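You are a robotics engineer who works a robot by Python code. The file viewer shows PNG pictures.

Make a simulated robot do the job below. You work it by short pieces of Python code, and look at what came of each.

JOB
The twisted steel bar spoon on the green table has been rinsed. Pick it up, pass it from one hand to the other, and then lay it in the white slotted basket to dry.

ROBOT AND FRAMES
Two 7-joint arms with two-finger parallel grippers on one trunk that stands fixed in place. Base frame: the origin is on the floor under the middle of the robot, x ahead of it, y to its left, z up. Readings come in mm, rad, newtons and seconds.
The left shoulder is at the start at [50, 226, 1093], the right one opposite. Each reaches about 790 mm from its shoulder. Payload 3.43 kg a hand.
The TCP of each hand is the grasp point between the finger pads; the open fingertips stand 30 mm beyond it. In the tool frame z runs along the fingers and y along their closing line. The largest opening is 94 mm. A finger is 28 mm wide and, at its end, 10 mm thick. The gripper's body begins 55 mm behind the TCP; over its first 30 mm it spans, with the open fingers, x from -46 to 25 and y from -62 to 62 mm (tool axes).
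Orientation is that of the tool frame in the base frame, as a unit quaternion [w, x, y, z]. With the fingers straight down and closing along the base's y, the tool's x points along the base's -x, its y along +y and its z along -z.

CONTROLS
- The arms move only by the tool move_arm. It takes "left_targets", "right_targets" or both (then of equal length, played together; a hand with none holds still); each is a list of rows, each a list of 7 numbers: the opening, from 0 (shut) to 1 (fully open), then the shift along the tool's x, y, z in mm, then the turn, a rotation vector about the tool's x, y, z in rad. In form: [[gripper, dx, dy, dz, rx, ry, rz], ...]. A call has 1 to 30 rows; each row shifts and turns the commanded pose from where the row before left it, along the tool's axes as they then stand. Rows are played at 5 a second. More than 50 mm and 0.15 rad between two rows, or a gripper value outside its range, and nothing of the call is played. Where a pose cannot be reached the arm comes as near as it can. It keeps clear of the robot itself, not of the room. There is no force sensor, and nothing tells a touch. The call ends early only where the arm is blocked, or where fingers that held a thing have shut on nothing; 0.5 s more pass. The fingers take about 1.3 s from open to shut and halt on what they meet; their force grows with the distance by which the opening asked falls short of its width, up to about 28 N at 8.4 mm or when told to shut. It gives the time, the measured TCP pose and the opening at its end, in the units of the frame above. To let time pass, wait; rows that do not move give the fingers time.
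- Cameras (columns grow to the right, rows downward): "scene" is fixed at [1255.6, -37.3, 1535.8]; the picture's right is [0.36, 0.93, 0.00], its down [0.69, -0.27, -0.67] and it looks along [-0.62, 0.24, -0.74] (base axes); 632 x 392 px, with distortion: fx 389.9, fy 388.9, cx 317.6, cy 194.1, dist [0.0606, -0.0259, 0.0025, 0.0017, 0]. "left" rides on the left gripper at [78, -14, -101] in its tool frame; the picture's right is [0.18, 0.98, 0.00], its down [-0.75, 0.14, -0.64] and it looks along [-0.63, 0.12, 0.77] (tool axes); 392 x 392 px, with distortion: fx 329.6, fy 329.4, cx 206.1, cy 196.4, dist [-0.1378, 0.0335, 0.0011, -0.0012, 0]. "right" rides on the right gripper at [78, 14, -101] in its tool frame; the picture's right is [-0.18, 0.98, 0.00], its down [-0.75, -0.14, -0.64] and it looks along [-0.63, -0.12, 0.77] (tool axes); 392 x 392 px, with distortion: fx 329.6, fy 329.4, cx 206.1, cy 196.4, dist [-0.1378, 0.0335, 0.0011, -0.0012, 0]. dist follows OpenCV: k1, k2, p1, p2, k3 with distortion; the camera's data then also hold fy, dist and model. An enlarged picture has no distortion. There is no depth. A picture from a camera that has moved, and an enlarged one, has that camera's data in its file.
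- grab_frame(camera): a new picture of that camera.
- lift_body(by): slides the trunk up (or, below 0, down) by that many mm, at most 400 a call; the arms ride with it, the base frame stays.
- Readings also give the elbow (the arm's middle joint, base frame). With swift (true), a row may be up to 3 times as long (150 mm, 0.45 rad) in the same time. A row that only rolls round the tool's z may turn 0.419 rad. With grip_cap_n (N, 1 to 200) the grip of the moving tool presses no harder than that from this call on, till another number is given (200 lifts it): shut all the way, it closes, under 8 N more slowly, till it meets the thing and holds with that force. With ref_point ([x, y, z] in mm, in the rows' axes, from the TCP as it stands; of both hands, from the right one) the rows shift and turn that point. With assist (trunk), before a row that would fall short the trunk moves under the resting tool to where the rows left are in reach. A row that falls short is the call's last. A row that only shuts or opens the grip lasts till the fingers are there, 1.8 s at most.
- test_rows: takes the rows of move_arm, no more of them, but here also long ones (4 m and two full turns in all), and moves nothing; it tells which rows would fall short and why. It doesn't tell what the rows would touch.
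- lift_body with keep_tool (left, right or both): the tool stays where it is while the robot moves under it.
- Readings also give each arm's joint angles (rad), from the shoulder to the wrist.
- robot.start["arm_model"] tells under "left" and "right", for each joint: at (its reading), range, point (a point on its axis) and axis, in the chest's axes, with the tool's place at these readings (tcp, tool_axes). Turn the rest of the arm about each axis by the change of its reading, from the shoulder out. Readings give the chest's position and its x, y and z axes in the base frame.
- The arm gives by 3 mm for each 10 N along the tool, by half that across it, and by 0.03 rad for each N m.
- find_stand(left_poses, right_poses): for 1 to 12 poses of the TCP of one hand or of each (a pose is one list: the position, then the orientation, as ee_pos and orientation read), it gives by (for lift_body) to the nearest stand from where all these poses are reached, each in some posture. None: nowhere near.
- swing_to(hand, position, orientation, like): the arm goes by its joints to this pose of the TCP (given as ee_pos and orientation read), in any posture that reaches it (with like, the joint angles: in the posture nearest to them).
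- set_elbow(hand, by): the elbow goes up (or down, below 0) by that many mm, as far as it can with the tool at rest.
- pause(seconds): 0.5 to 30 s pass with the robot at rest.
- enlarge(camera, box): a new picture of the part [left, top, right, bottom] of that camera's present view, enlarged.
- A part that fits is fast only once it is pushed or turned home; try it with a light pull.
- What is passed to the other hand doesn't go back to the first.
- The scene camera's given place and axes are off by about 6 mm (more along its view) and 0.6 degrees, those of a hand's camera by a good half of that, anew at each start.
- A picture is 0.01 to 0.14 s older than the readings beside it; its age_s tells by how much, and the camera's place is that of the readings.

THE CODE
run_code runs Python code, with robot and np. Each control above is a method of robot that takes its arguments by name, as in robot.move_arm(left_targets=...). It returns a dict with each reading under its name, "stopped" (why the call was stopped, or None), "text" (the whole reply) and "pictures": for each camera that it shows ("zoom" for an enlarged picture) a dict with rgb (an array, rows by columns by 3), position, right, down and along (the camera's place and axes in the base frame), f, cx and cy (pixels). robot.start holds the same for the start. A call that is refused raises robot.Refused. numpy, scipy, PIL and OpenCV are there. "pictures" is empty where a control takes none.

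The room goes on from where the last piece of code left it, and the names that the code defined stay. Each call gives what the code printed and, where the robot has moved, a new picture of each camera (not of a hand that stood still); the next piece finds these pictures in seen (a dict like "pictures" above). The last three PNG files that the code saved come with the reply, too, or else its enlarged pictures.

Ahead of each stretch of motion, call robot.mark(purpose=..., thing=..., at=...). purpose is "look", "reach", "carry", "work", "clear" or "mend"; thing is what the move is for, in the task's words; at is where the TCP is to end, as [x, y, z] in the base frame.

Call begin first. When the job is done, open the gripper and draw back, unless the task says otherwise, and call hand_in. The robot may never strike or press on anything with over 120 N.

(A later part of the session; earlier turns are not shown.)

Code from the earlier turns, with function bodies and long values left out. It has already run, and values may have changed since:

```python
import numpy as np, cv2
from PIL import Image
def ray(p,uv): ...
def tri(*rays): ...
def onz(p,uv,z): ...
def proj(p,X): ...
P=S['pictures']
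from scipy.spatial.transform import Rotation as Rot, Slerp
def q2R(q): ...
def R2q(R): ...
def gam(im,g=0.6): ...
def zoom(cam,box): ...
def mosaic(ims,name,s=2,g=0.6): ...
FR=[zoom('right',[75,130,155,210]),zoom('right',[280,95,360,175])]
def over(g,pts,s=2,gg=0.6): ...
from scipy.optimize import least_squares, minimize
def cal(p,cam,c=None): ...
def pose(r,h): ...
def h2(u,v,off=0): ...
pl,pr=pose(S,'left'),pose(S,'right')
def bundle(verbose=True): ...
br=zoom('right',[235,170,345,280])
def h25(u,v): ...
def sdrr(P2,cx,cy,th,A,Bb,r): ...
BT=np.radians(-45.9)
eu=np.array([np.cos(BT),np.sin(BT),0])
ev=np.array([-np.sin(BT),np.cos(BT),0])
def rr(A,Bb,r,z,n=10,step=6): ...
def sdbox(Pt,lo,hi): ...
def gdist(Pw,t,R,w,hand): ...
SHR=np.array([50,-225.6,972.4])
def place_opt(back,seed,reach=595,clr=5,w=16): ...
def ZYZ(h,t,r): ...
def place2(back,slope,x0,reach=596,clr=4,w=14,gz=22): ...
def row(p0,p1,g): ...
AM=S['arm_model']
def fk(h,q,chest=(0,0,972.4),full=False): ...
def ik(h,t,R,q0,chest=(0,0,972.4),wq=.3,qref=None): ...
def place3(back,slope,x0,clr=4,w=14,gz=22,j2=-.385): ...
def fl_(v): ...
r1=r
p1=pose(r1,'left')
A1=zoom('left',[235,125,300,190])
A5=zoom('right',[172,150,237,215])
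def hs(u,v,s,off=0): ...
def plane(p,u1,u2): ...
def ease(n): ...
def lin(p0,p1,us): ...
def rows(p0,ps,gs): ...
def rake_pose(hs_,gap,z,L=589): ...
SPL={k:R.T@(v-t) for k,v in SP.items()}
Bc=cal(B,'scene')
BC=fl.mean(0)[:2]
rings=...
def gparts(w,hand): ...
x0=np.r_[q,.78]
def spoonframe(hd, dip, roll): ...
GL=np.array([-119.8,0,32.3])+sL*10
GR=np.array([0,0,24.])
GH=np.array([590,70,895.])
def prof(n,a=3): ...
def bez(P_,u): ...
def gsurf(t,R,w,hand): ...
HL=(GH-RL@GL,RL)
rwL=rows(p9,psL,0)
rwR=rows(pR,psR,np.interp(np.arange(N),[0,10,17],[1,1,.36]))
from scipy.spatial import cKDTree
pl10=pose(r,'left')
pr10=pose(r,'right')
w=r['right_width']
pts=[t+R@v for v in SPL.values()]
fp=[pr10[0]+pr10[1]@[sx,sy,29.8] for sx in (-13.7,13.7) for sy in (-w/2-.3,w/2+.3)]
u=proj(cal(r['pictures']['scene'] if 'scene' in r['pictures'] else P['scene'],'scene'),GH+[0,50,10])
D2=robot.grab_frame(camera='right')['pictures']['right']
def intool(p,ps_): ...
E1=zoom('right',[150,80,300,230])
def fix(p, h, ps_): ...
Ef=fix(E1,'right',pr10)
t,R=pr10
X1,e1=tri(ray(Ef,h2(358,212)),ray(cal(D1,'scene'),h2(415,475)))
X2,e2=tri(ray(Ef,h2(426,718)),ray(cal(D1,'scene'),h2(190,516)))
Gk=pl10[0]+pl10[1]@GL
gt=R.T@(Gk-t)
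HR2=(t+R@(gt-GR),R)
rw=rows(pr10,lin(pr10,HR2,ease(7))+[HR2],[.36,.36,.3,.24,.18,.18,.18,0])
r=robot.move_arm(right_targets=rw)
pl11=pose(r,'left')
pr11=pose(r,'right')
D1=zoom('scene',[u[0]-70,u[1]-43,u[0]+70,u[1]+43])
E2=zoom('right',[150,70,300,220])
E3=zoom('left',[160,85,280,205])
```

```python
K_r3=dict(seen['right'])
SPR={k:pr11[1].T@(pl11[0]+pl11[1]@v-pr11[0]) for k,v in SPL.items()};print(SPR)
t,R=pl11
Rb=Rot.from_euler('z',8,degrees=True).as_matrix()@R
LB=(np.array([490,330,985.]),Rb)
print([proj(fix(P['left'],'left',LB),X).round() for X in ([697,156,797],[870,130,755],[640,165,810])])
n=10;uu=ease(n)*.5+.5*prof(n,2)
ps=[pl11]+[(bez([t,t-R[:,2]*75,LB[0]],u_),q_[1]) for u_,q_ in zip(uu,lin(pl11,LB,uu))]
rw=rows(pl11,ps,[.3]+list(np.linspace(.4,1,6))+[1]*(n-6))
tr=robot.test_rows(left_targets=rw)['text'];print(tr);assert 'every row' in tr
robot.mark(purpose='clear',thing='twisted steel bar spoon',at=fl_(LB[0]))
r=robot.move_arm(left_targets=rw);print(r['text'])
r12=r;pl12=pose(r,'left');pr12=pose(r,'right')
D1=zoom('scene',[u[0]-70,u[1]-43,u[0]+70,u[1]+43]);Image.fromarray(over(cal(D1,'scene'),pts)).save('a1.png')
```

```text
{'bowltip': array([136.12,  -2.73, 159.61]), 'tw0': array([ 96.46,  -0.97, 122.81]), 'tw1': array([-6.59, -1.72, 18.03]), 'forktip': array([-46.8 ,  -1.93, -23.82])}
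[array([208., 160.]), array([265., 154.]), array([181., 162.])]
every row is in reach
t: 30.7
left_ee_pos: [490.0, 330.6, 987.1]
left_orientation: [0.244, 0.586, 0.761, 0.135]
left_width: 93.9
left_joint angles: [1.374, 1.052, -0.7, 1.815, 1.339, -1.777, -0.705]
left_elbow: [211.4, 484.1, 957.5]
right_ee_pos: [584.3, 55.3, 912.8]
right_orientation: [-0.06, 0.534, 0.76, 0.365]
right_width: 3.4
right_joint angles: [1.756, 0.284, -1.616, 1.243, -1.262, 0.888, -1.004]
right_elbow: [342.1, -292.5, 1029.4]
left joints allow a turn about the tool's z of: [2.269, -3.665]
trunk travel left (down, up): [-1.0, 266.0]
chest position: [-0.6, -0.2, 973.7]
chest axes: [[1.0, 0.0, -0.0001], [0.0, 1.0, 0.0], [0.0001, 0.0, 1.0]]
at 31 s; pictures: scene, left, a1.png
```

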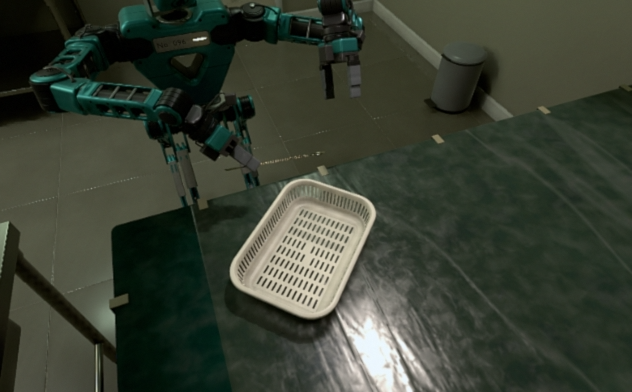

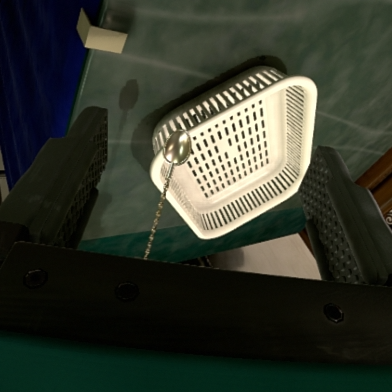

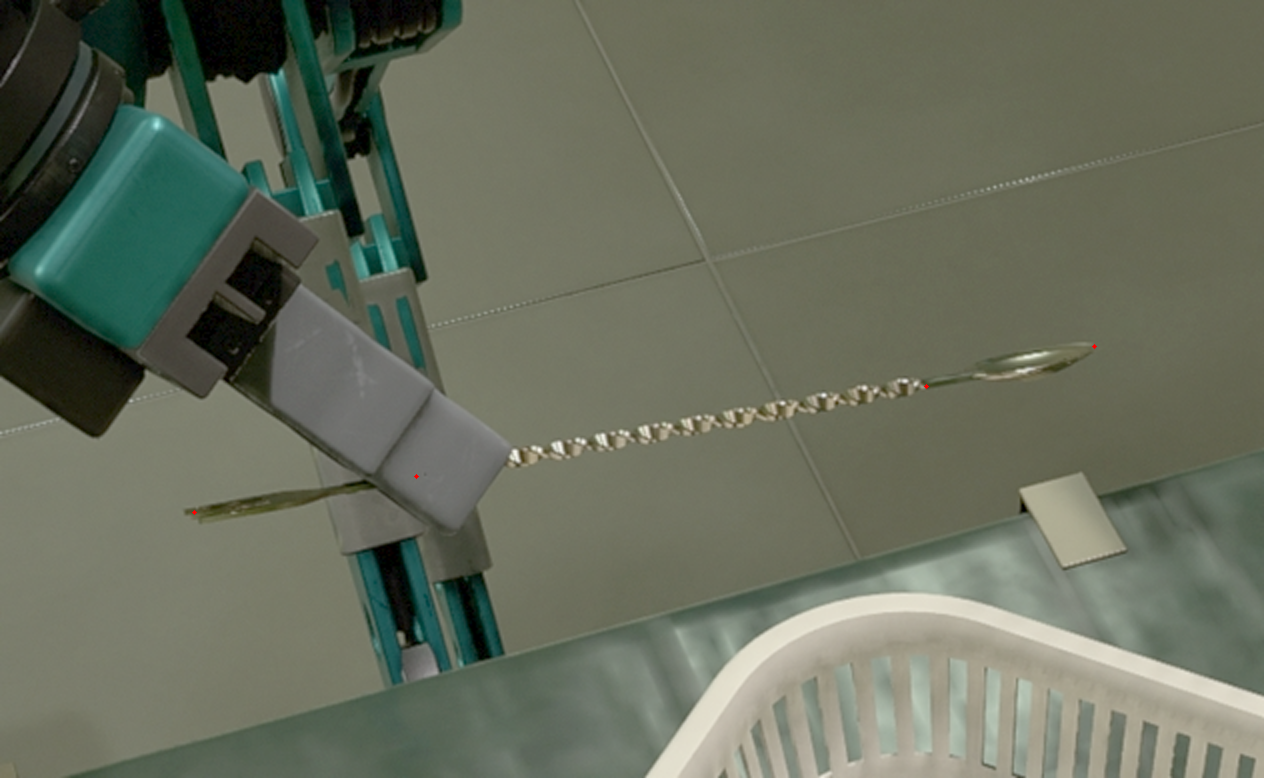

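```python
M1=zoom('left',[140,55,330,245]);Mf=fix(M1,'left',pl12)
E2f=fix(E2,'right',pr11);E3f=fix(E3,'left',pl11)
def uvb(X): d=X[:2]-BC;return np.array([d@eu[:2],d@ev[:2]])
for z in (812,815,818,821):
    print(z,'near side inner:',[uvb(onz(Ef,h2(*p),z))[1].round(1) for p in [(500,95),(570,188)]],[uvb(onz(E2f,h2(*p),z))[1].round(1) for p in [(440,255),(660,548)]],
      [uvb(onz(cal(br,'right'),h2(*p,784),z))[1].round(1) for p in [(1240,408),(1100,522)]],
      'scene',[uvb(onz(Bc,h25(*p),z))[1].round(1) for p in [(560,262),(450,418)]],'scene outer',[uvb(onz(Bc,h25(*p),z))[1].round(1) for p in [(540,258),(430,414)]],
      'corner',[round(float(sdrr(onz(E3f,h2(*p,784),z),*BC,BT,163,109,50)),1) for p in [(1100,5),(1057,100),(1033,220)]])
Image.fromarray(over(Mf,np.vstack([rings[i] for i in (0,2,6)]),s=3,gg=1.6)).save('a1.png')
M2=zoom('scene',[250,172,330,222]);Image.fromarray(over(cal(M2,'scene'),np.vstack([rings[i] for i in (1,2,6)]),s=2,gg=1.2)).save('a2.png')
Image.fromarray(np.hstack([over(c_,np.vstack([rings[i] for i in (0,2)]),s=2,gg=1.6) for c_ in (E2f,E3f)])).save('a3.png')
```

```text
812 near side inner: [np.float64(-105.6), np.float64(-105.1)] [np.float64(-108.4), np.float64(-108.7)] [np.float64(-107.9), np.float64(-106.9)] scene [np.float64(-114.9), np.float64(-115.4)] scene outer [np.float64(-122.6), np.float64(-122.7)] corner [-6.4, -5.1, -2.5]
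815 near side inner: [np.float64(-107.4), np.float64(-107.0)] [np.float64(-110.1), np.float64(-110.3)] [np.float64(-110.7), np.float64(-109.7)] scene [np.float64(-113.4), np.float64(-114.0)] scene outer [np.float64(-121.1), np.float64(-121.3)] corner [-3.9, -3.1, -1.5]
818 near side inner: [np.float64(-109.3), np.float64(-108.9)] [np.float64(-111.7), np.float64(-112.0)] [np.float64(-113.4), np.float64(-112.5)] scene [np.float64(-112.0), np.float64(-112.5)] scene outer [np.float64(-119.7), np.float64(-119.8)] corner [-1.2, -0.9, -0.3]
821 near side inner: [np.float64(-111.2), np.float64(-110.8)] [np.float64(-113.4), np.float64(-113.6)] [np.float64(-116.2), np.float64(-115.2)] scene [np.float64(-110.6), np.float64(-111.1)] scene outer [np.float64(-118.2), np.float64(-118.3)] corner [1.5, 1.3, 1.1]
at 31 s; pictures: a1.png, a2.png, a3.png
```

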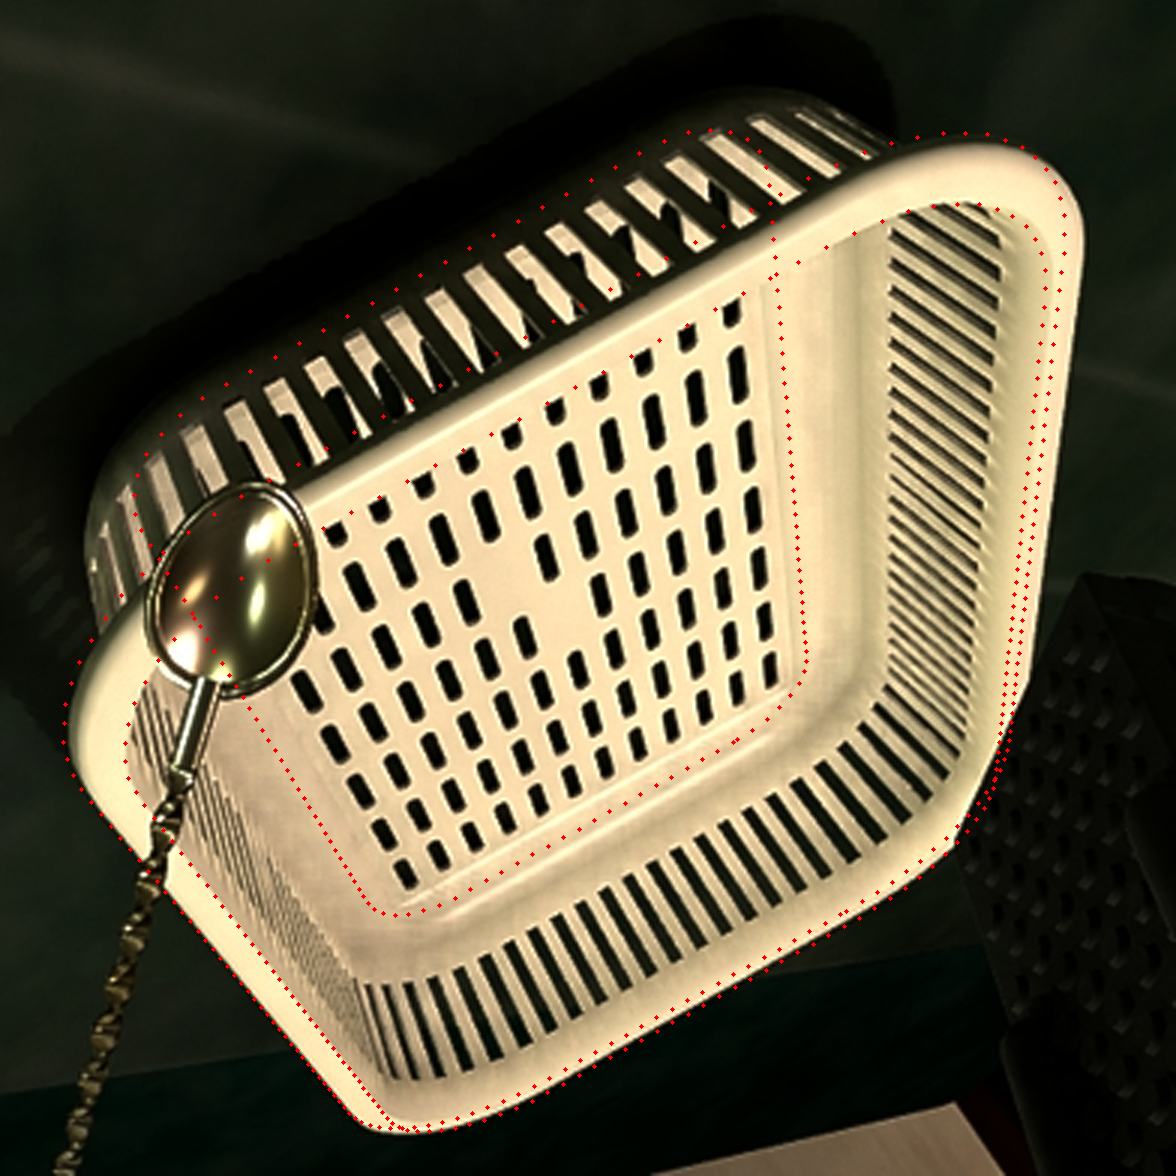

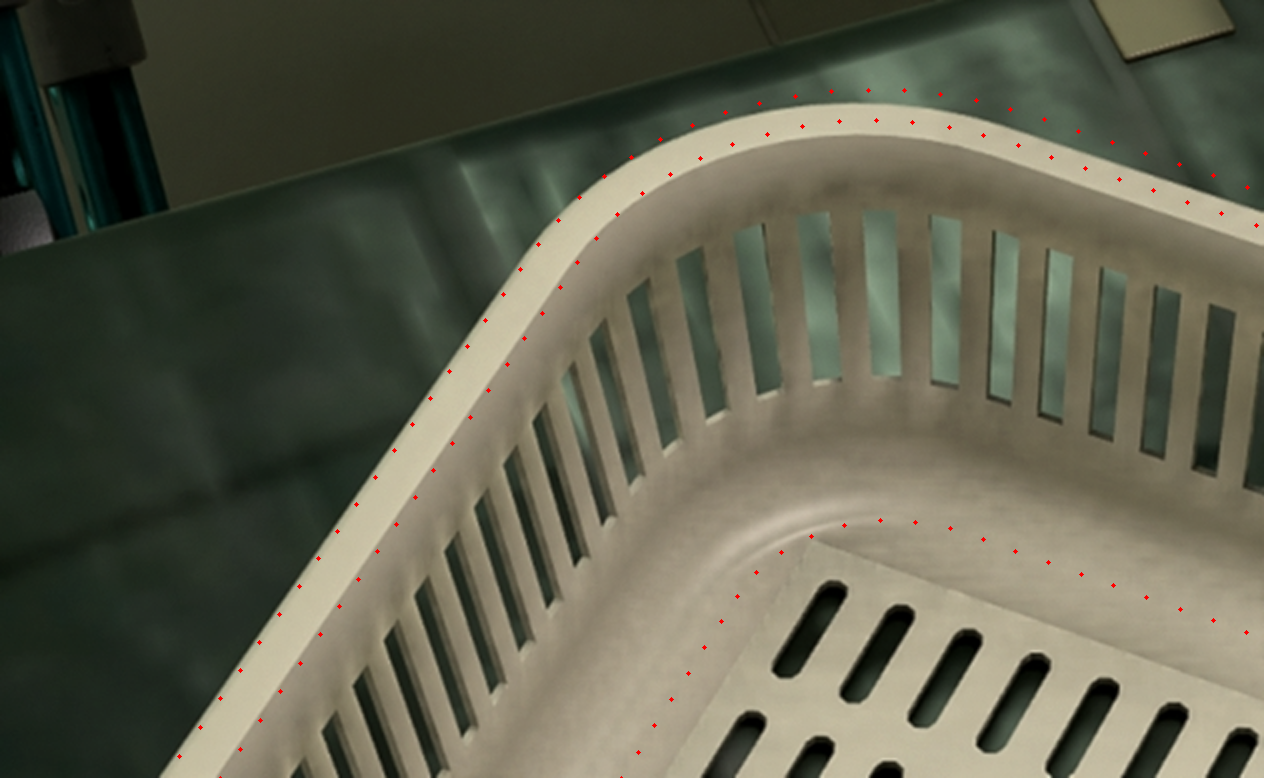

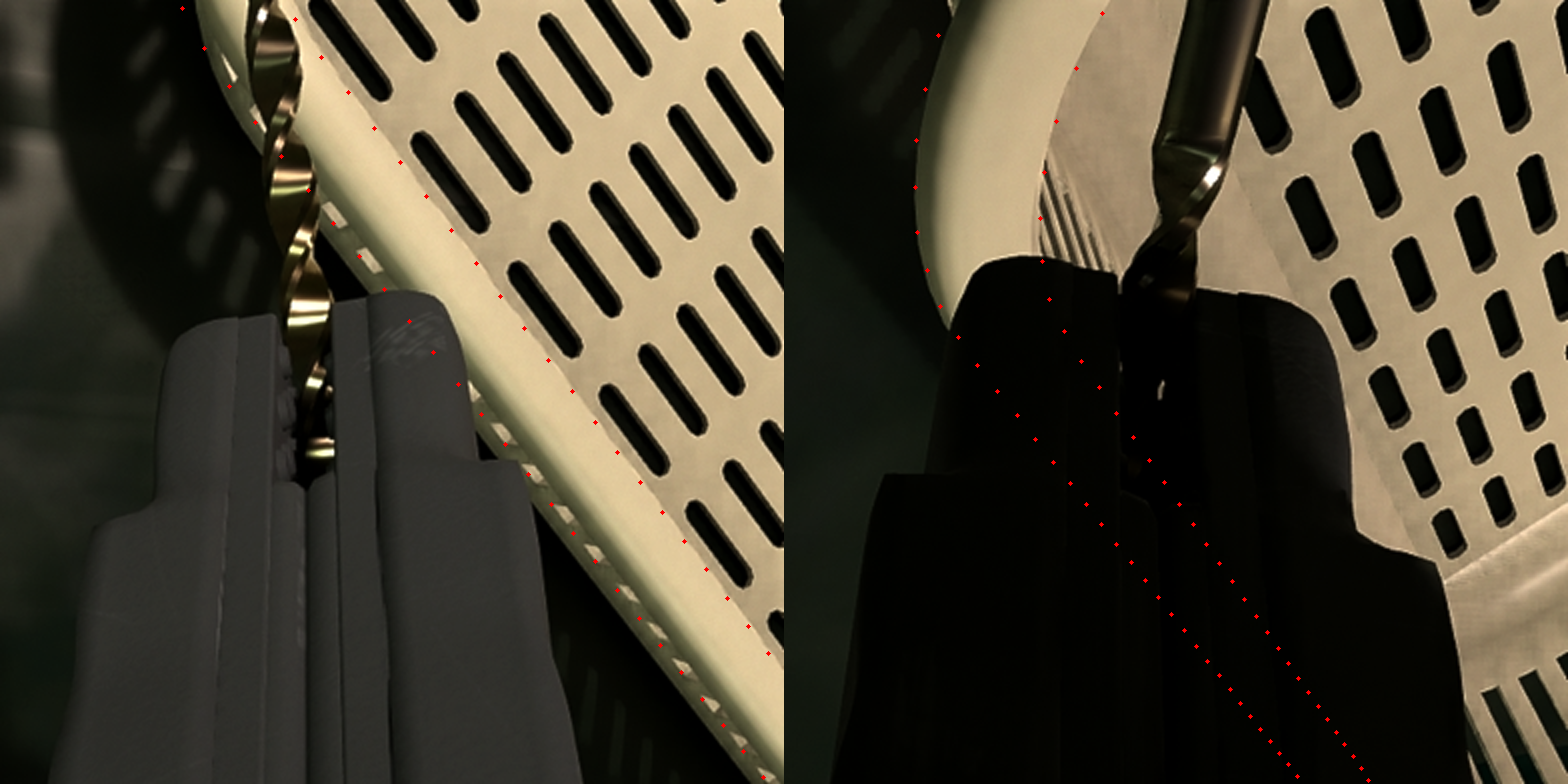

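```python
rings=[rr(172,122,60,812,step=3),rr(169,119,58,818,step=3),rr(161.5,111.5,50,818,step=3),rr(158,107,47,798),rr(153,102,43,772),rr(148,97,39,759),rr(136,85,28,753.3)]
BP=np.vstack(rings);KT=cKDTree(BP)
t,R=pr12;Dc=cal(D1,'scene')
for nme,ul,us_ in [('tip',(273,483),(1094,345)),('tw0',(181,770),(925,384))]:
    X,e=tri(ray(Mf,hs(*ul,3)),ray(Dc,h2(*us_)));print(nme,R.T@(X-t),e)
a0=np.array([-6.6,0,18.0]);a1=np.array([96.5,0,122.8]);sR=(a1-a0)/np.linalg.norm(a1-a0);nR=-np.cross(sR,[0,1,0]);yR=np.array([0,1.,0])
bc=a1+sR*35+nR*1.7
ph,th=np.meshgrid(np.linspace(0,2*np.pi,24),np.linspace(0,np.pi/2,6))
ex=19.5*np.cos(ph)*np.cos(th)
bowl=(bc+ex[...,None]*(sR+.08*nR)+(13.3*np.sin(ph)*np.cos(th))[...,None]*yR-(5.6*np.sin(th))[...,None]*nR).reshape(-1,3)
forkp=np.array([a0-sR*58+yR*k_ for k_ in (-8,0,8)])
spR=np.vstack([bowl,forkp,np.linspace(a0-sR*58,a1,40)])
CH=(0,-0.5,973.7)
def place4(slope,x0,clr=4,w=13,j2=-.375,j4=.42):
    lo,hi=np.array(AM['right']['range']).T;lo=lo+.1;hi=hi-.1;lo[1]=j2;lo[3]=j4
    def con(v):
        t,R=fk('right',v,CH);bw=bowl@R.T+t;zb=bw[:,2].min()
        return np.r_[gdist(BP,t,R,w,'right')[1:4]-clr,zb-753.3,754.3-zb,
           -sdrr(bw,*BC,BT,139,88,32).max(),-sdrr(forkp@R.T+t,*BC,BT,144,93,38).max(),100*(np.cos(np.radians(slope))-abs(R[2,1]))]/100
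    f=lambda v:(lambda t,R:(t+R@GR)[2]/100)(*fk('right',v,CH))
    r=minimize(f,x0,constraints={'type':'ineq','fun':con},bounds=list(zip(lo,hi)),method='SLSQP',options={'maxiter':200})
    t,R=fk('right',r.x,CH);e=Rot.from_matrix(R).as_euler('ZYZ',degrees=True);e[1]=180-e[1]
    print(slope,j4,t+R@GR,e,R@sR,'q',r.x,(con(r.x)*100).round())
    return r.x
sol={}
for j4 in (.42,.3):
    for sl in (48,52,54,56): sol[sl,j4]=place4(sl,x0[:7],j4=j4)
print(fk('right',np.array(r12['right_joint angles']),CH)[0],pr12[0])
```

```text
tip [136.58  -0.94 158.41] [0.6752895211141621, 0.6752895211139899]
tw0 [ 97.01  -1.58 121.47] [0.12181548971013394, 0.12181548971029621]
48 0.42 [694.9  151.68 793.64] [  24.69   46.94 -126.03] [ 0.97 -0.18 -0.19] q [ 1.58 -0.36 -1.88  0.42 -1.66  0.69  1.47] [ 0.  0.  3.  0.  1. 21.  0.  8.]
52 0.42 [694.9  151.68 793.64] [  24.69   46.94 -126.03] [ 0.97 -0.18 -0.19] q [ 1.58 -0.36 -1.88  0.42 -1.66  0.69  1.47] [ 0.  0.  3.  0.  1. 21.  0.  2.]
54 0.42 [694.3  151.54 793.95] [  22.94   46.97 -126.48] [ 0.96 -0.21 -0.18] q [ 1.58 -0.37 -1.89  0.42 -1.69  0.71  1.52] [ 0.  0.  3.  1. -0. 26.  0. -0.]
56 0.42 [698.43 137.33 791.27] [  18.03   46.46 -129.49] [ 0.95 -0.26 -0.17] q [ 1.58 -0.37 -1.9   0.42 -1.75  0.75  1.57] [-4.  1.  1.  1.  0. 34. -0. -0.]
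48 0.3 [747.78  93.08 860.01] [47.95 89.2  42.  ] [ 0.12  0.84 -0.53] q [ 1.12 -0.37  0.35  0.52 -2.13  0.68  2.4 ] [13. -0. 47.  0.  1.  8.  0. -0.]
52 0.3 [627.15  53.87 760.3 ] [ 64.66  88.28 -26.18] [ 0.58  0.49 -0.65] q [ 0.68  0.03 -0.38  1.07 -1.48  0.82  1.32] [  56.   96.  115. -121.  122.   42. -122.   17.]
54 0.3 [696.03 149.31 865.77] [ 42.37  90.31 -36.  ] [ 0.81  0.18 -0.56] q [ 0.87 -0.31 -0.35  0.94 -2.28  0.38  1.77] [19. -0. 54.  0.  1.  0.  0. -0.]
56 0.3 [700.15 147.32 792.87] [  27.96   46.04 -129.03] [ 0.98 -0.1  -0.18] q [ 1.51 -0.38 -1.58  0.31 -1.82  0.74  1.19] [-0.  1.  3.  1.  0.  8. -0.  0.]
[583.39  54.46 911.57] [584.3  55.3 912.8]
at 31 s; pictures: none, as the robot has not moved
```

```python
PL=fk('right',sol[54,.42],CH);PL=(PL[0],Rot.from_matrix(PL[1]).as_matrix())
PLu=(PL[0]+[0,0,13],PL[1])
N=24;uu=prof(N,4)
ur=np.clip(uu/.86,0,1);ur=np.sin(ur*np.pi/2)*.6+.4*ur*ur*(3-2*ur)
t=pr12[0]
ps=[(bez([t,t+[40,15,8],PL[0]+[-8,-8,125],PL[0]+[0,0,75],PLu[0]],u_),q_[1]) for u_,q_ in zip(uu,lin(pr12,PLu,ur))]
c1_=[int(KT.query(spR@p_[1].T+p_[0])[0].min()) for p_ in ps];c2_=[int(gdist(BP,*p_,4,'right').min()) for p_ in ps];c3_=[int(gdist(np.vstack([gsurf(*p_,4,'right'),spR@p_[1].T+p_[0]]),*pl12,94,'left').min()) for p_ in ps]
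print(c1_,c2_,c3_,[int(np.linalg.norm(p_[0]-190*p_[1][:,2]-SHR)) for p_ in ps],sep='\n')
rw=rows(pr12,ps,0);print(np.linalg.norm(np.array(rw)[:,4:],axis=1).max())
tr=robot.test_rows(right_targets=rw+[row(PLu,PL,0)])['text'];print(tr)
assert 'every row' in tr and min(c1_)>=12 and min(c2_)>=10 and min(c3_)>40
robot.mark(purpose='carry',thing='twisted steel bar spoon',at=fl_(PL[0]))
r=robot.move_arm(right_targets=rw);print(r['text']);print(PLu[0])
r13=r;pr13=pose(r,'right');pl13=pose(r,'left');t,R=pr13
key=np.vstack([a1+sR*54+nR*3,a1,forkp])@R.T+t
N1=zoom('scene',[215,160,395,290]);Image.fromarray(over(cal(N1,'scene'),key,gg=1)).save('a1.png')
N2=zoom('left',[130,70,300,240]);Image.fromarray(over(fix(N2,'left',pl13),key,s=3,gg=1.2)).save('a2.png')
```

```text
[58, 59, 62, 68, 77, 85, 85, 84, 82, 80, 77, 74, 69, 65, 60, 54, 50, 43, 35, 27, 22, 20, 20, 20]
[85, 84, 82, 79, 75, 72, 71, 71, 70, 68, 67, 65, 64, 62, 60, 55, 50, 46, 40, 33, 25, 19, 16, 14]
[133, 134, 136, 140, 149, 167, 191, 217, 214, 209, 201, 192, 186, 182, 178, 174, 170, 166, 165, 166, 168, 168, 168, 169]
[511, 512, 513, 515, 517, 520, 523, 526, 531, 536, 543, 550, 557, 565, 572, 578, 583, 587, 589, 590, 591, 591, 592, 592]
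0.1785440155554672
every row is in reach
Traceback (most recent call last):
  File "code38", line 14, in <module>
    r=robot.move_arm(right_targets=rw);print(r['text']);print(PLu[0])
Refused: row 5 steps farther than a row can; nothing moved
at 31 s; pictures: scene
```

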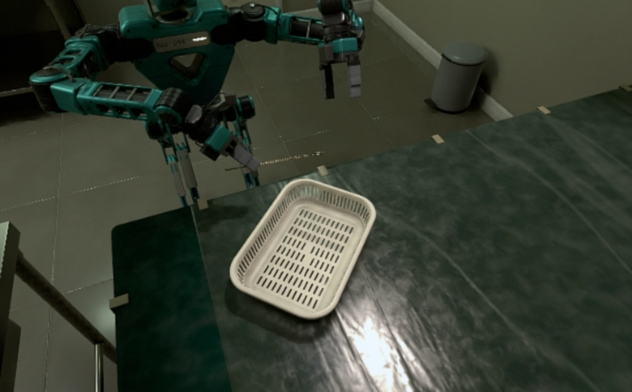

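```python
ur=np.r_[prof(20,4),np.ones(4)];t=pr12[0]
ps=[(bez([t,t+[40,15,8],PL[0]+[-8,-8,125],PL[0]+[0,0,75],PLu[0]],u_),q_[1]) for u_,q_ in zip(uu,lin(pr12,PLu,ur))]
c1_=[int(KT.query(spR@p_[1].T+p_[0])[0].min()) for p_ in ps];c2_=[int(gdist(BP,*p_,4,'right').min()) for p_ in ps]
rw=rows(pr12,ps,0);mx=np.linalg.norm(np.array(rw)[:,4:],axis=1).max();print(min(c1_),min(c2_),mx)
tr=robot.test_rows(right_targets=rw+[row(PLu,PL,0)])['text'];print(tr)
assert 'every row' in tr and min(c1_)>=12 and min(c2_)>=10 and mx<.15
robot.mark(purpose='carry',thing='twisted steel bar spoon',at=fl_(PL[0]))
r=robot.move_arm(right_targets=rw);print(r['text']);print(PLu[0],R2q(PL[1]))
r13=r;pr13=pose(r,'right');pl13=pose(r,'left');t,R=pr13
key=np.vstack([a1+sR*54+nR*3,a1,forkp])@R.T+t
N1=zoom('scene',[215,160,395,290]);Image.fromarray(over(cal(N1,'scene'),key,gg=1)).save('a1.png')
N2=zoom('left',[130,70,300,240]);Image.fromarray(over(fix(N2,'left',pl13),key,s=3,gg=1.2)).save('a2.png')
```

```text
20 14 0.14247564308784222
every row is in reach
t: 36.0
left_ee_pos: [490.1, 330.7, 986.7]
left_orientation: [0.243, 0.585, 0.762, 0.136]
left_width: 93.9
left_joint angles: [1.375, 1.051, -0.702, 1.815, 1.337, -1.778, -0.705]
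left_elbow: [212.5, 483.7, 956.5]
right_ee_pos: [677.6, 144.9, 824.0]
right_orientation: [-0.245, 0.884, -0.243, 0.314]
right_width: 3.4
right_joint angles: [1.651, -0.375, -2.061, 0.443, -1.494, 0.684, 1.529]
right_elbow: [324.6, -98.3, 986.9]
right joints allow a turn about the tool's z of: [1.396, -4.538]
trunk travel left (down, up): [-1.0, 266.0]
chest position: [-0.4, 0.7, 973.1]
chest axes: [[1.0, 0.0, 0.0], [0.0, 1.0, 0.0], [0.0, 0.0, 1.0]]
[678.14 144.7  823.32] [-0.24660719786860635, 0.8846830064794489, -0.2418570827953043, 0.31309107222599447]
at 36 s; pictures: scene, right, a1.png, a2.png
```

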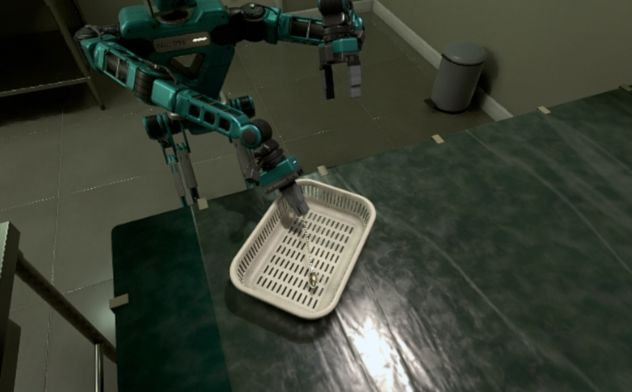

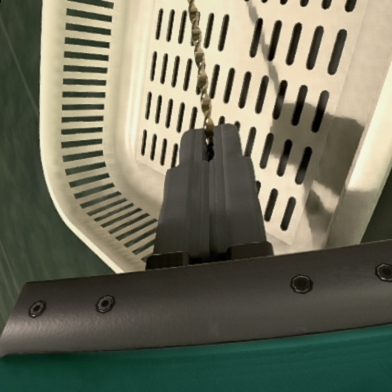

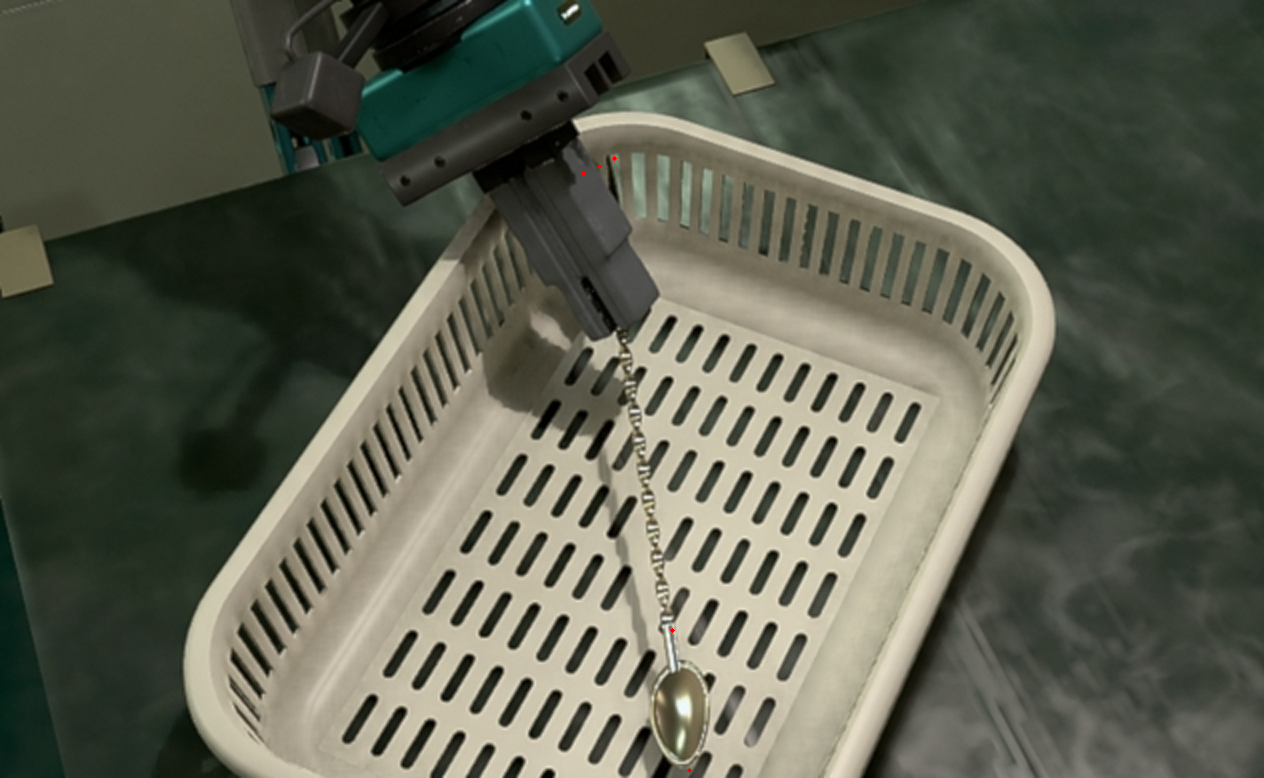

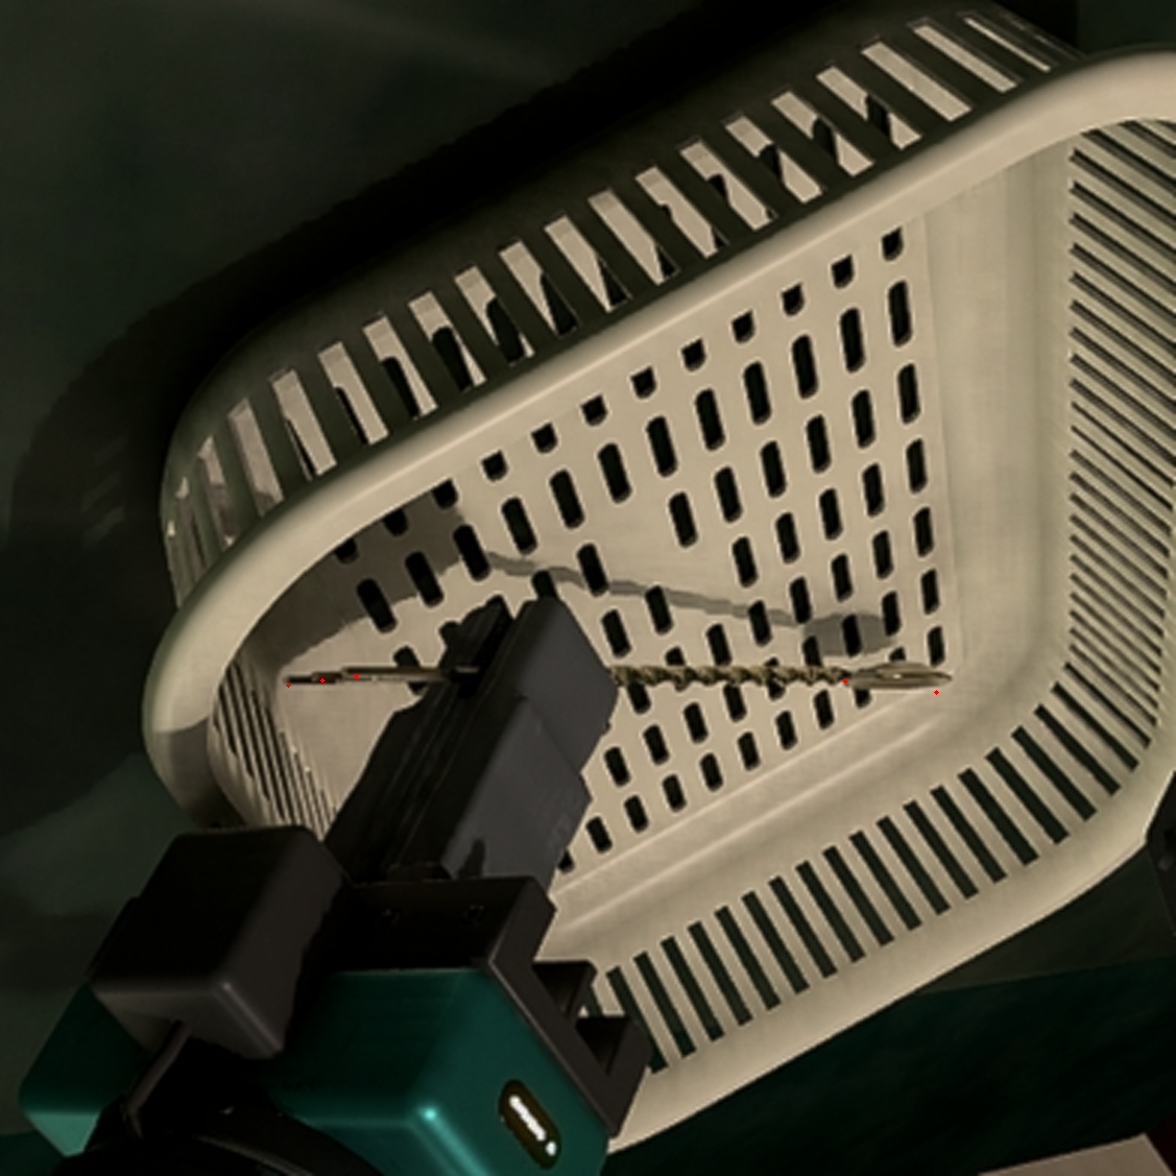

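```python
N3=zoom('scene',[280,258,350,302]);N4=zoom('left',[228,138,283,193])
mosaic([N3['rgb']],'a1.png',g=1);mosaic([N4['rgb']],'a2.png',g=.9)
print(tri(ray(cal(N1,'scene'),h2(684,764)),ray(fix(N2,'left',pl13),hs(945,684,3))),key[0])
print(tri(ray(cal(N1,'scene'),h2(668,627)),ray(fix(N2,'left',pl13),hs(848,677,3))),key[1])
print((bowl@R.T+t)[:,2].min(),gdist(BP,t,R,13,'right'))
sl_=[onz(cal(N1,'scene'),h2(*p),753.3) for p in [(734,710),(763,720),(703,622),(733,648),(761,658),(790,668)]]
print([((proj(fix(N2,'left',pl13),X)+.5)*3).round() for X in sl_])
```

```text
(array([877.37, 111.21, 775.48]), [2.6924818753488187, 2.6924818753486357]) [878.46 109.88 774.94]
(array([825.76, 123.32, 782.33]), [1.33906502739449, 1.339065027394623]) [826.51 123.03 782.31]
768.18563345674 [35.48 13.58 14.7  18.35 60.25 78.2  78.93]
[array([886., 559.]), array([924., 537.]), array([785., 547.]), array([840., 530.]), array([879., 507.]), array([919., 483.])]
at 36 s; pictures: a1.png, a2.png
```

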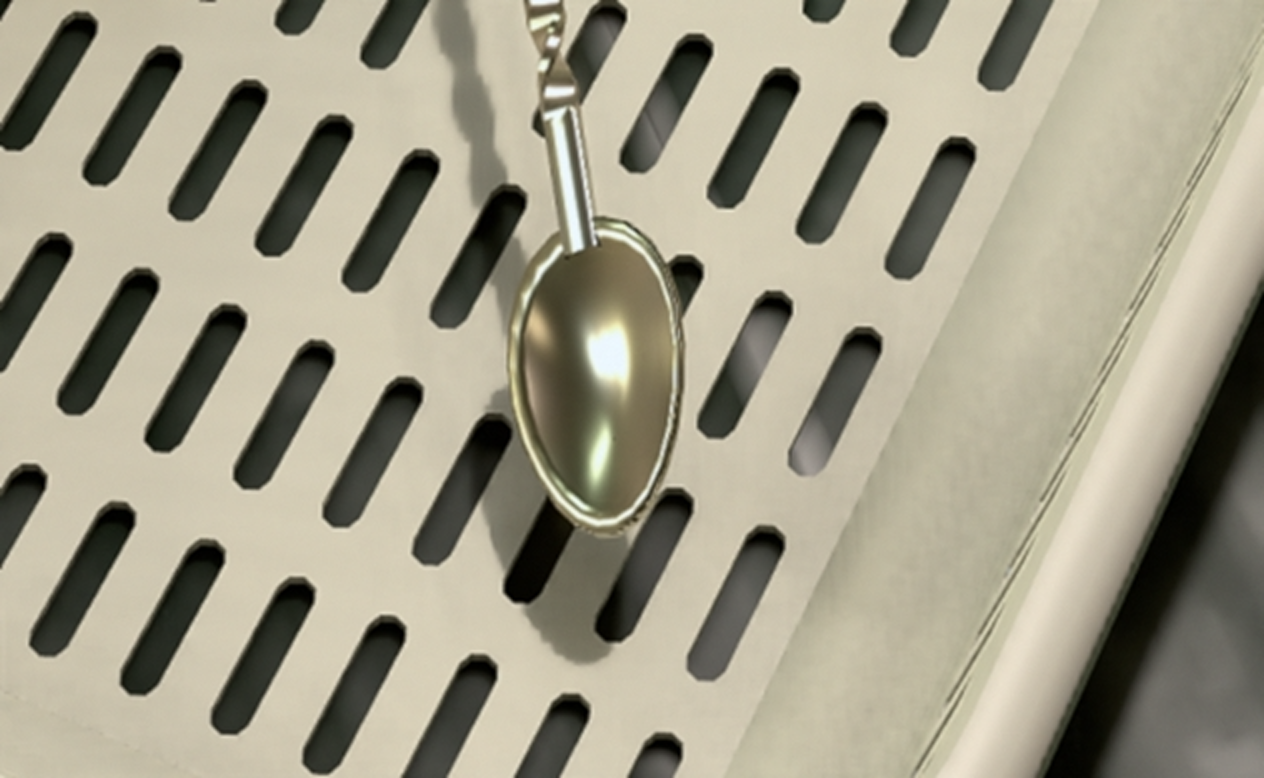

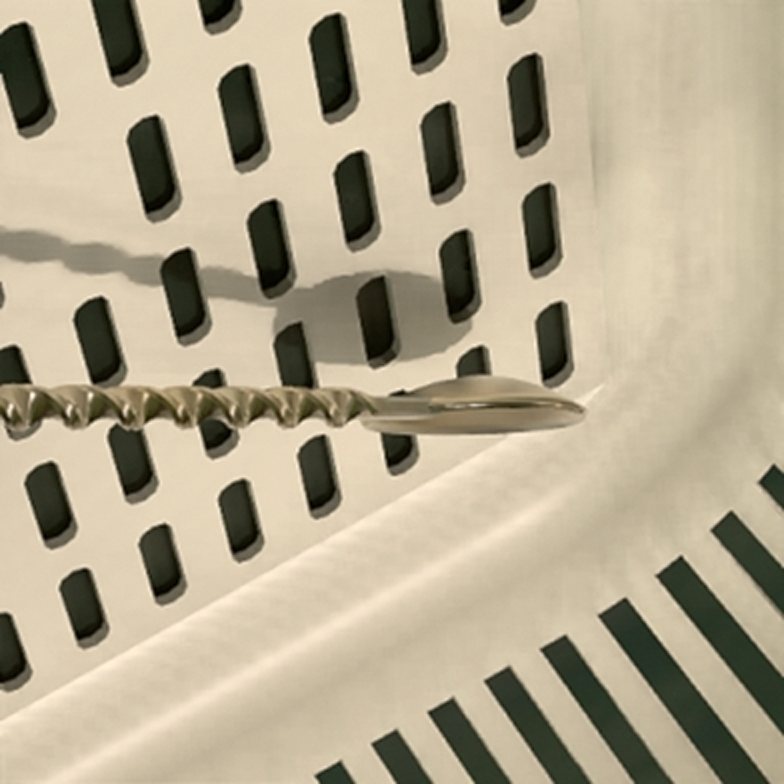

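```python
pd_=(pr13[0]+[0.3,0.2,-14.5],pr13[1]);print(gdist(BP,*pd_,13,'right'))
rw=rows(pr13,lin(pr13,pd_,ease(5)),0)
tr=robot.test_rows(right_targets=rw)['text'];assert 'every row' in tr
robot.mark(purpose='carry',thing='twisted steel bar spoon',at=fl_(pd_[0]))
r=robot.move_arm(right_targets=rw);print(r['right_ee_pos'],r['right_width'],r['stopped'],pd_[0])
if r['stopped'] is None and np.linalg.norm(np.array(r['right_ee_pos'])-pd_[0])<3:
    robot.mark(purpose='clear',thing='twisted steel bar spoon',at=fl_(pd_[0]))
    r=robot.move_arm(right_targets=[[.14,0,0,0,0,0,0]]);print(r['text'])
r14=r;pr14=pose(r,'right')
N1=zoom('scene',[205,172,420,325]);mosaic([N1['rgb']],'a1.png',g=1)
N2=zoom('left',[130,70,300,240]);mosaic([N2['rgb']],'a2.png',s=3,g=.9)
```

```text
[35.31  3.77  3.19  6.15 49.53 64.32 66.01]
[676.9, 144.5, 807.6] 3.4 None [677.9 145.1 809.5]
t: 38.4
left_ee_pos: [490.1, 330.7, 986.8]
left_orientation: [0.243, 0.585, 0.762, 0.136]
left_width: 93.9
left_joint angles: [1.375, 1.051, -0.702, 1.815, 1.337, -1.778, -0.705]
left_elbow: [212.5, 483.7, 956.5]
right_ee_pos: [678.6, 145.6, 808.7]
right_orientation: [-0.245, 0.884, -0.243, 0.314]
right_width: 13.3
right_joint angles: [1.616, -0.389, -2.068, 0.41, -1.501, 0.668, 1.518]
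right_elbow: [324.4, -96.9, 975.7]
right joints allow a turn about the tool's z of: [1.396, -4.538]
trunk travel left (down, up): [-1.0, 266.0]
chest position: [-0.4, 0.7, 973.2]
chest axes: [[1.0, 0.0, 0.0001], [0.0, 1.0, 0.0], [-0.0001, 0.0, 1.0]]
at 38 s; pictures: scene, right, a1.png, a2.png
```

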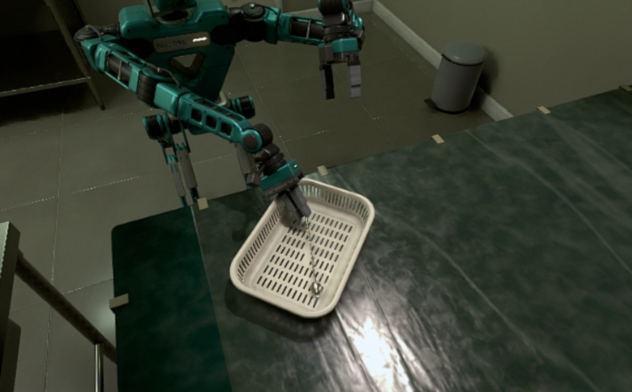

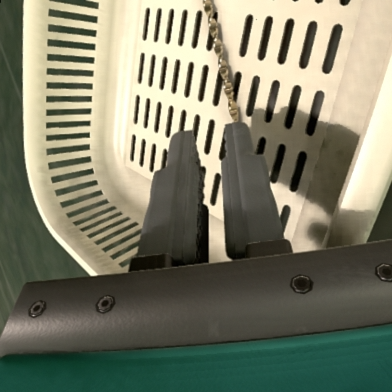

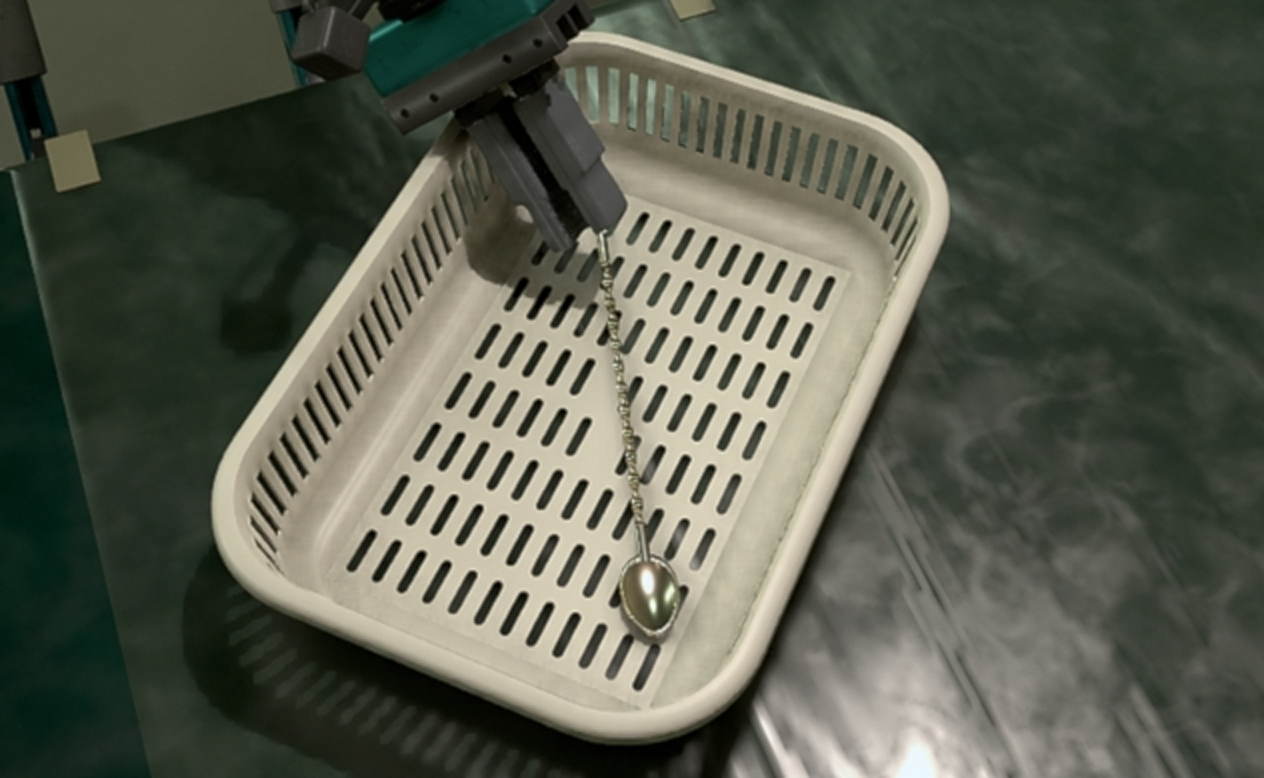

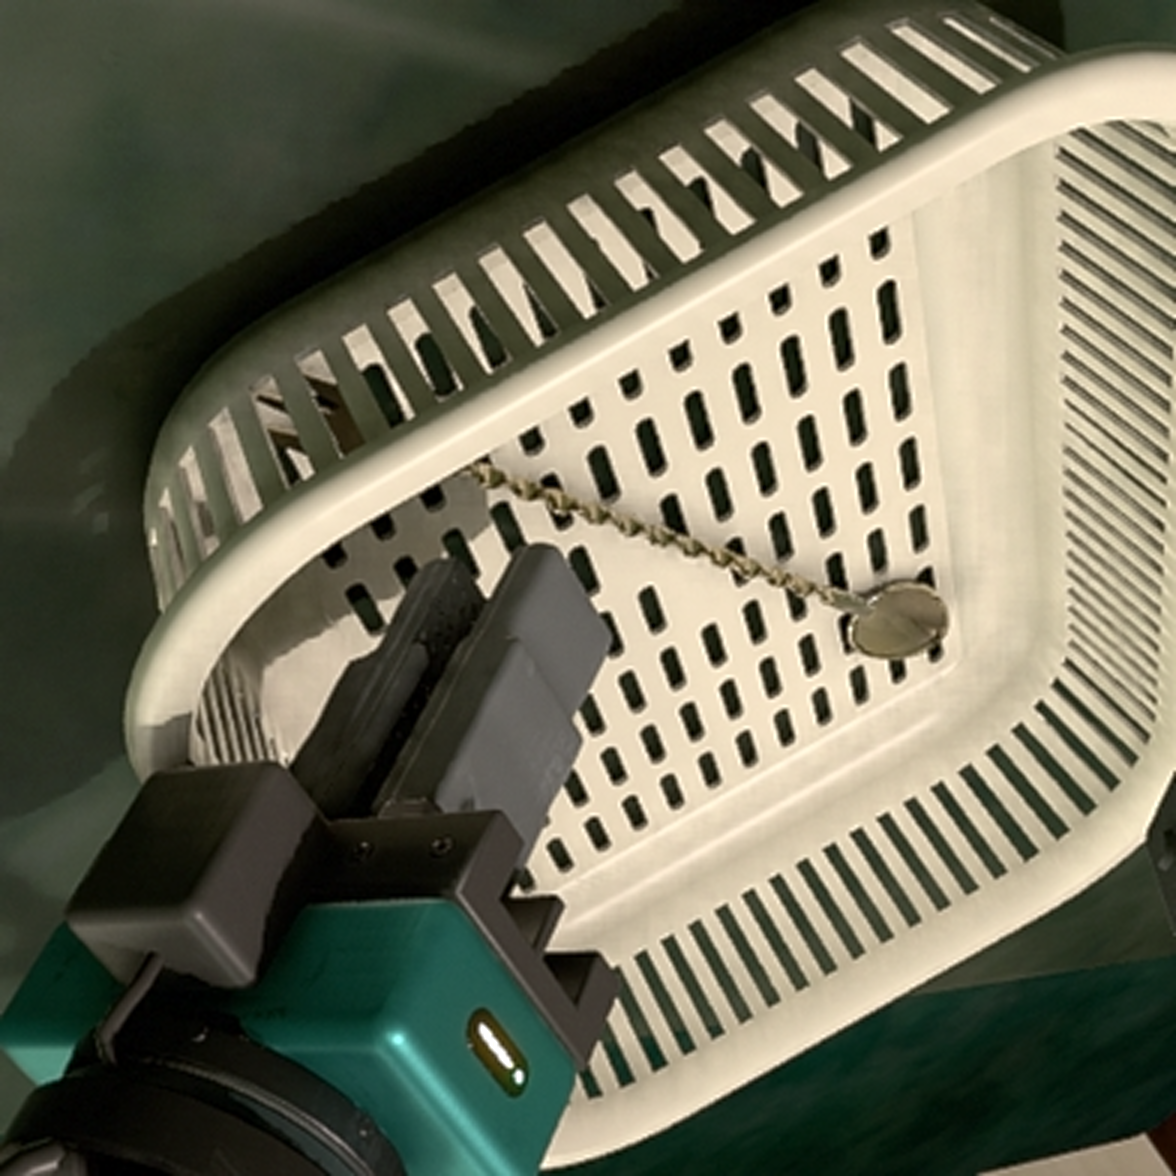

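```python
t,R=pr14
RB=(np.array([500,-70,985.]),R)
n=13;uu=prof(n,4)
ps=[(bez([t,t+[-4,-4,105],t+[-60,-70,165],RB[0]],u_),R) for u_ in uu]
gs=np.interp(np.arange(n),[0,3,10],[.14,.14,1])
print([int(gdist(BP,*p_,94*g_,'right').min()) for p_,g_ in zip(ps,gs)])
rw=rows(pr14,ps,gs)
tr=robot.test_rows(right_targets=rw)['text'];print(tr);assert 'every row' in tr
robot.mark(purpose='clear',thing='twisted steel bar spoon',at=fl_(RB[0]))
r=robot.move_arm(right_targets=rw);print(r['text'])
N1=zoom('scene',[190,172,420,326]);mosaic([N1['rgb']],'a1.png',s=2.5,g=1)
N2=zoom('left',[130,70,300,240]);mosaic([N2['rgb']],'a2.png',s=2,g=.9)
```

```text
[7, 16, 26, 37, 45, 60, 84, 117, 155, 186, 210, 227, 236]
every row is in reach
t: 41.5
left_ee_pos: [490.2, 330.7, 986.6]
left_orientation: [0.243, 0.585, 0.762, 0.136]
left_width: 93.9
left_joint angles: [1.374, 1.052, -0.702, 1.815, 1.337, -1.777, -0.705]
left_elbow: [212.5, 483.7, 956.5]
right_ee_pos: [499.9, -73.4, 984.0]
right_orientation: [-0.249, 0.883, -0.242, 0.315]
right_width: 94.0
right_joint angles: [2.47, 0.565, -2.155, 1.97, -1.627, 0.766, 2.023]
right_elbow: [227.7, -374.8, 1174.2]
right joints allow a turn about the tool's z of: [0.873, -4.887]
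trunk travel left (down, up): [-1.0, 266.0]
chest position: [-0.4, -0.2, 973.9]
chest axes: [[1.0, 0.0, -0.0001], [0.0, 1.0, 0.0], [0.0001, 0.0, 1.0]]
at 41 s; pictures: scene, right, a1.png, a2.png
```

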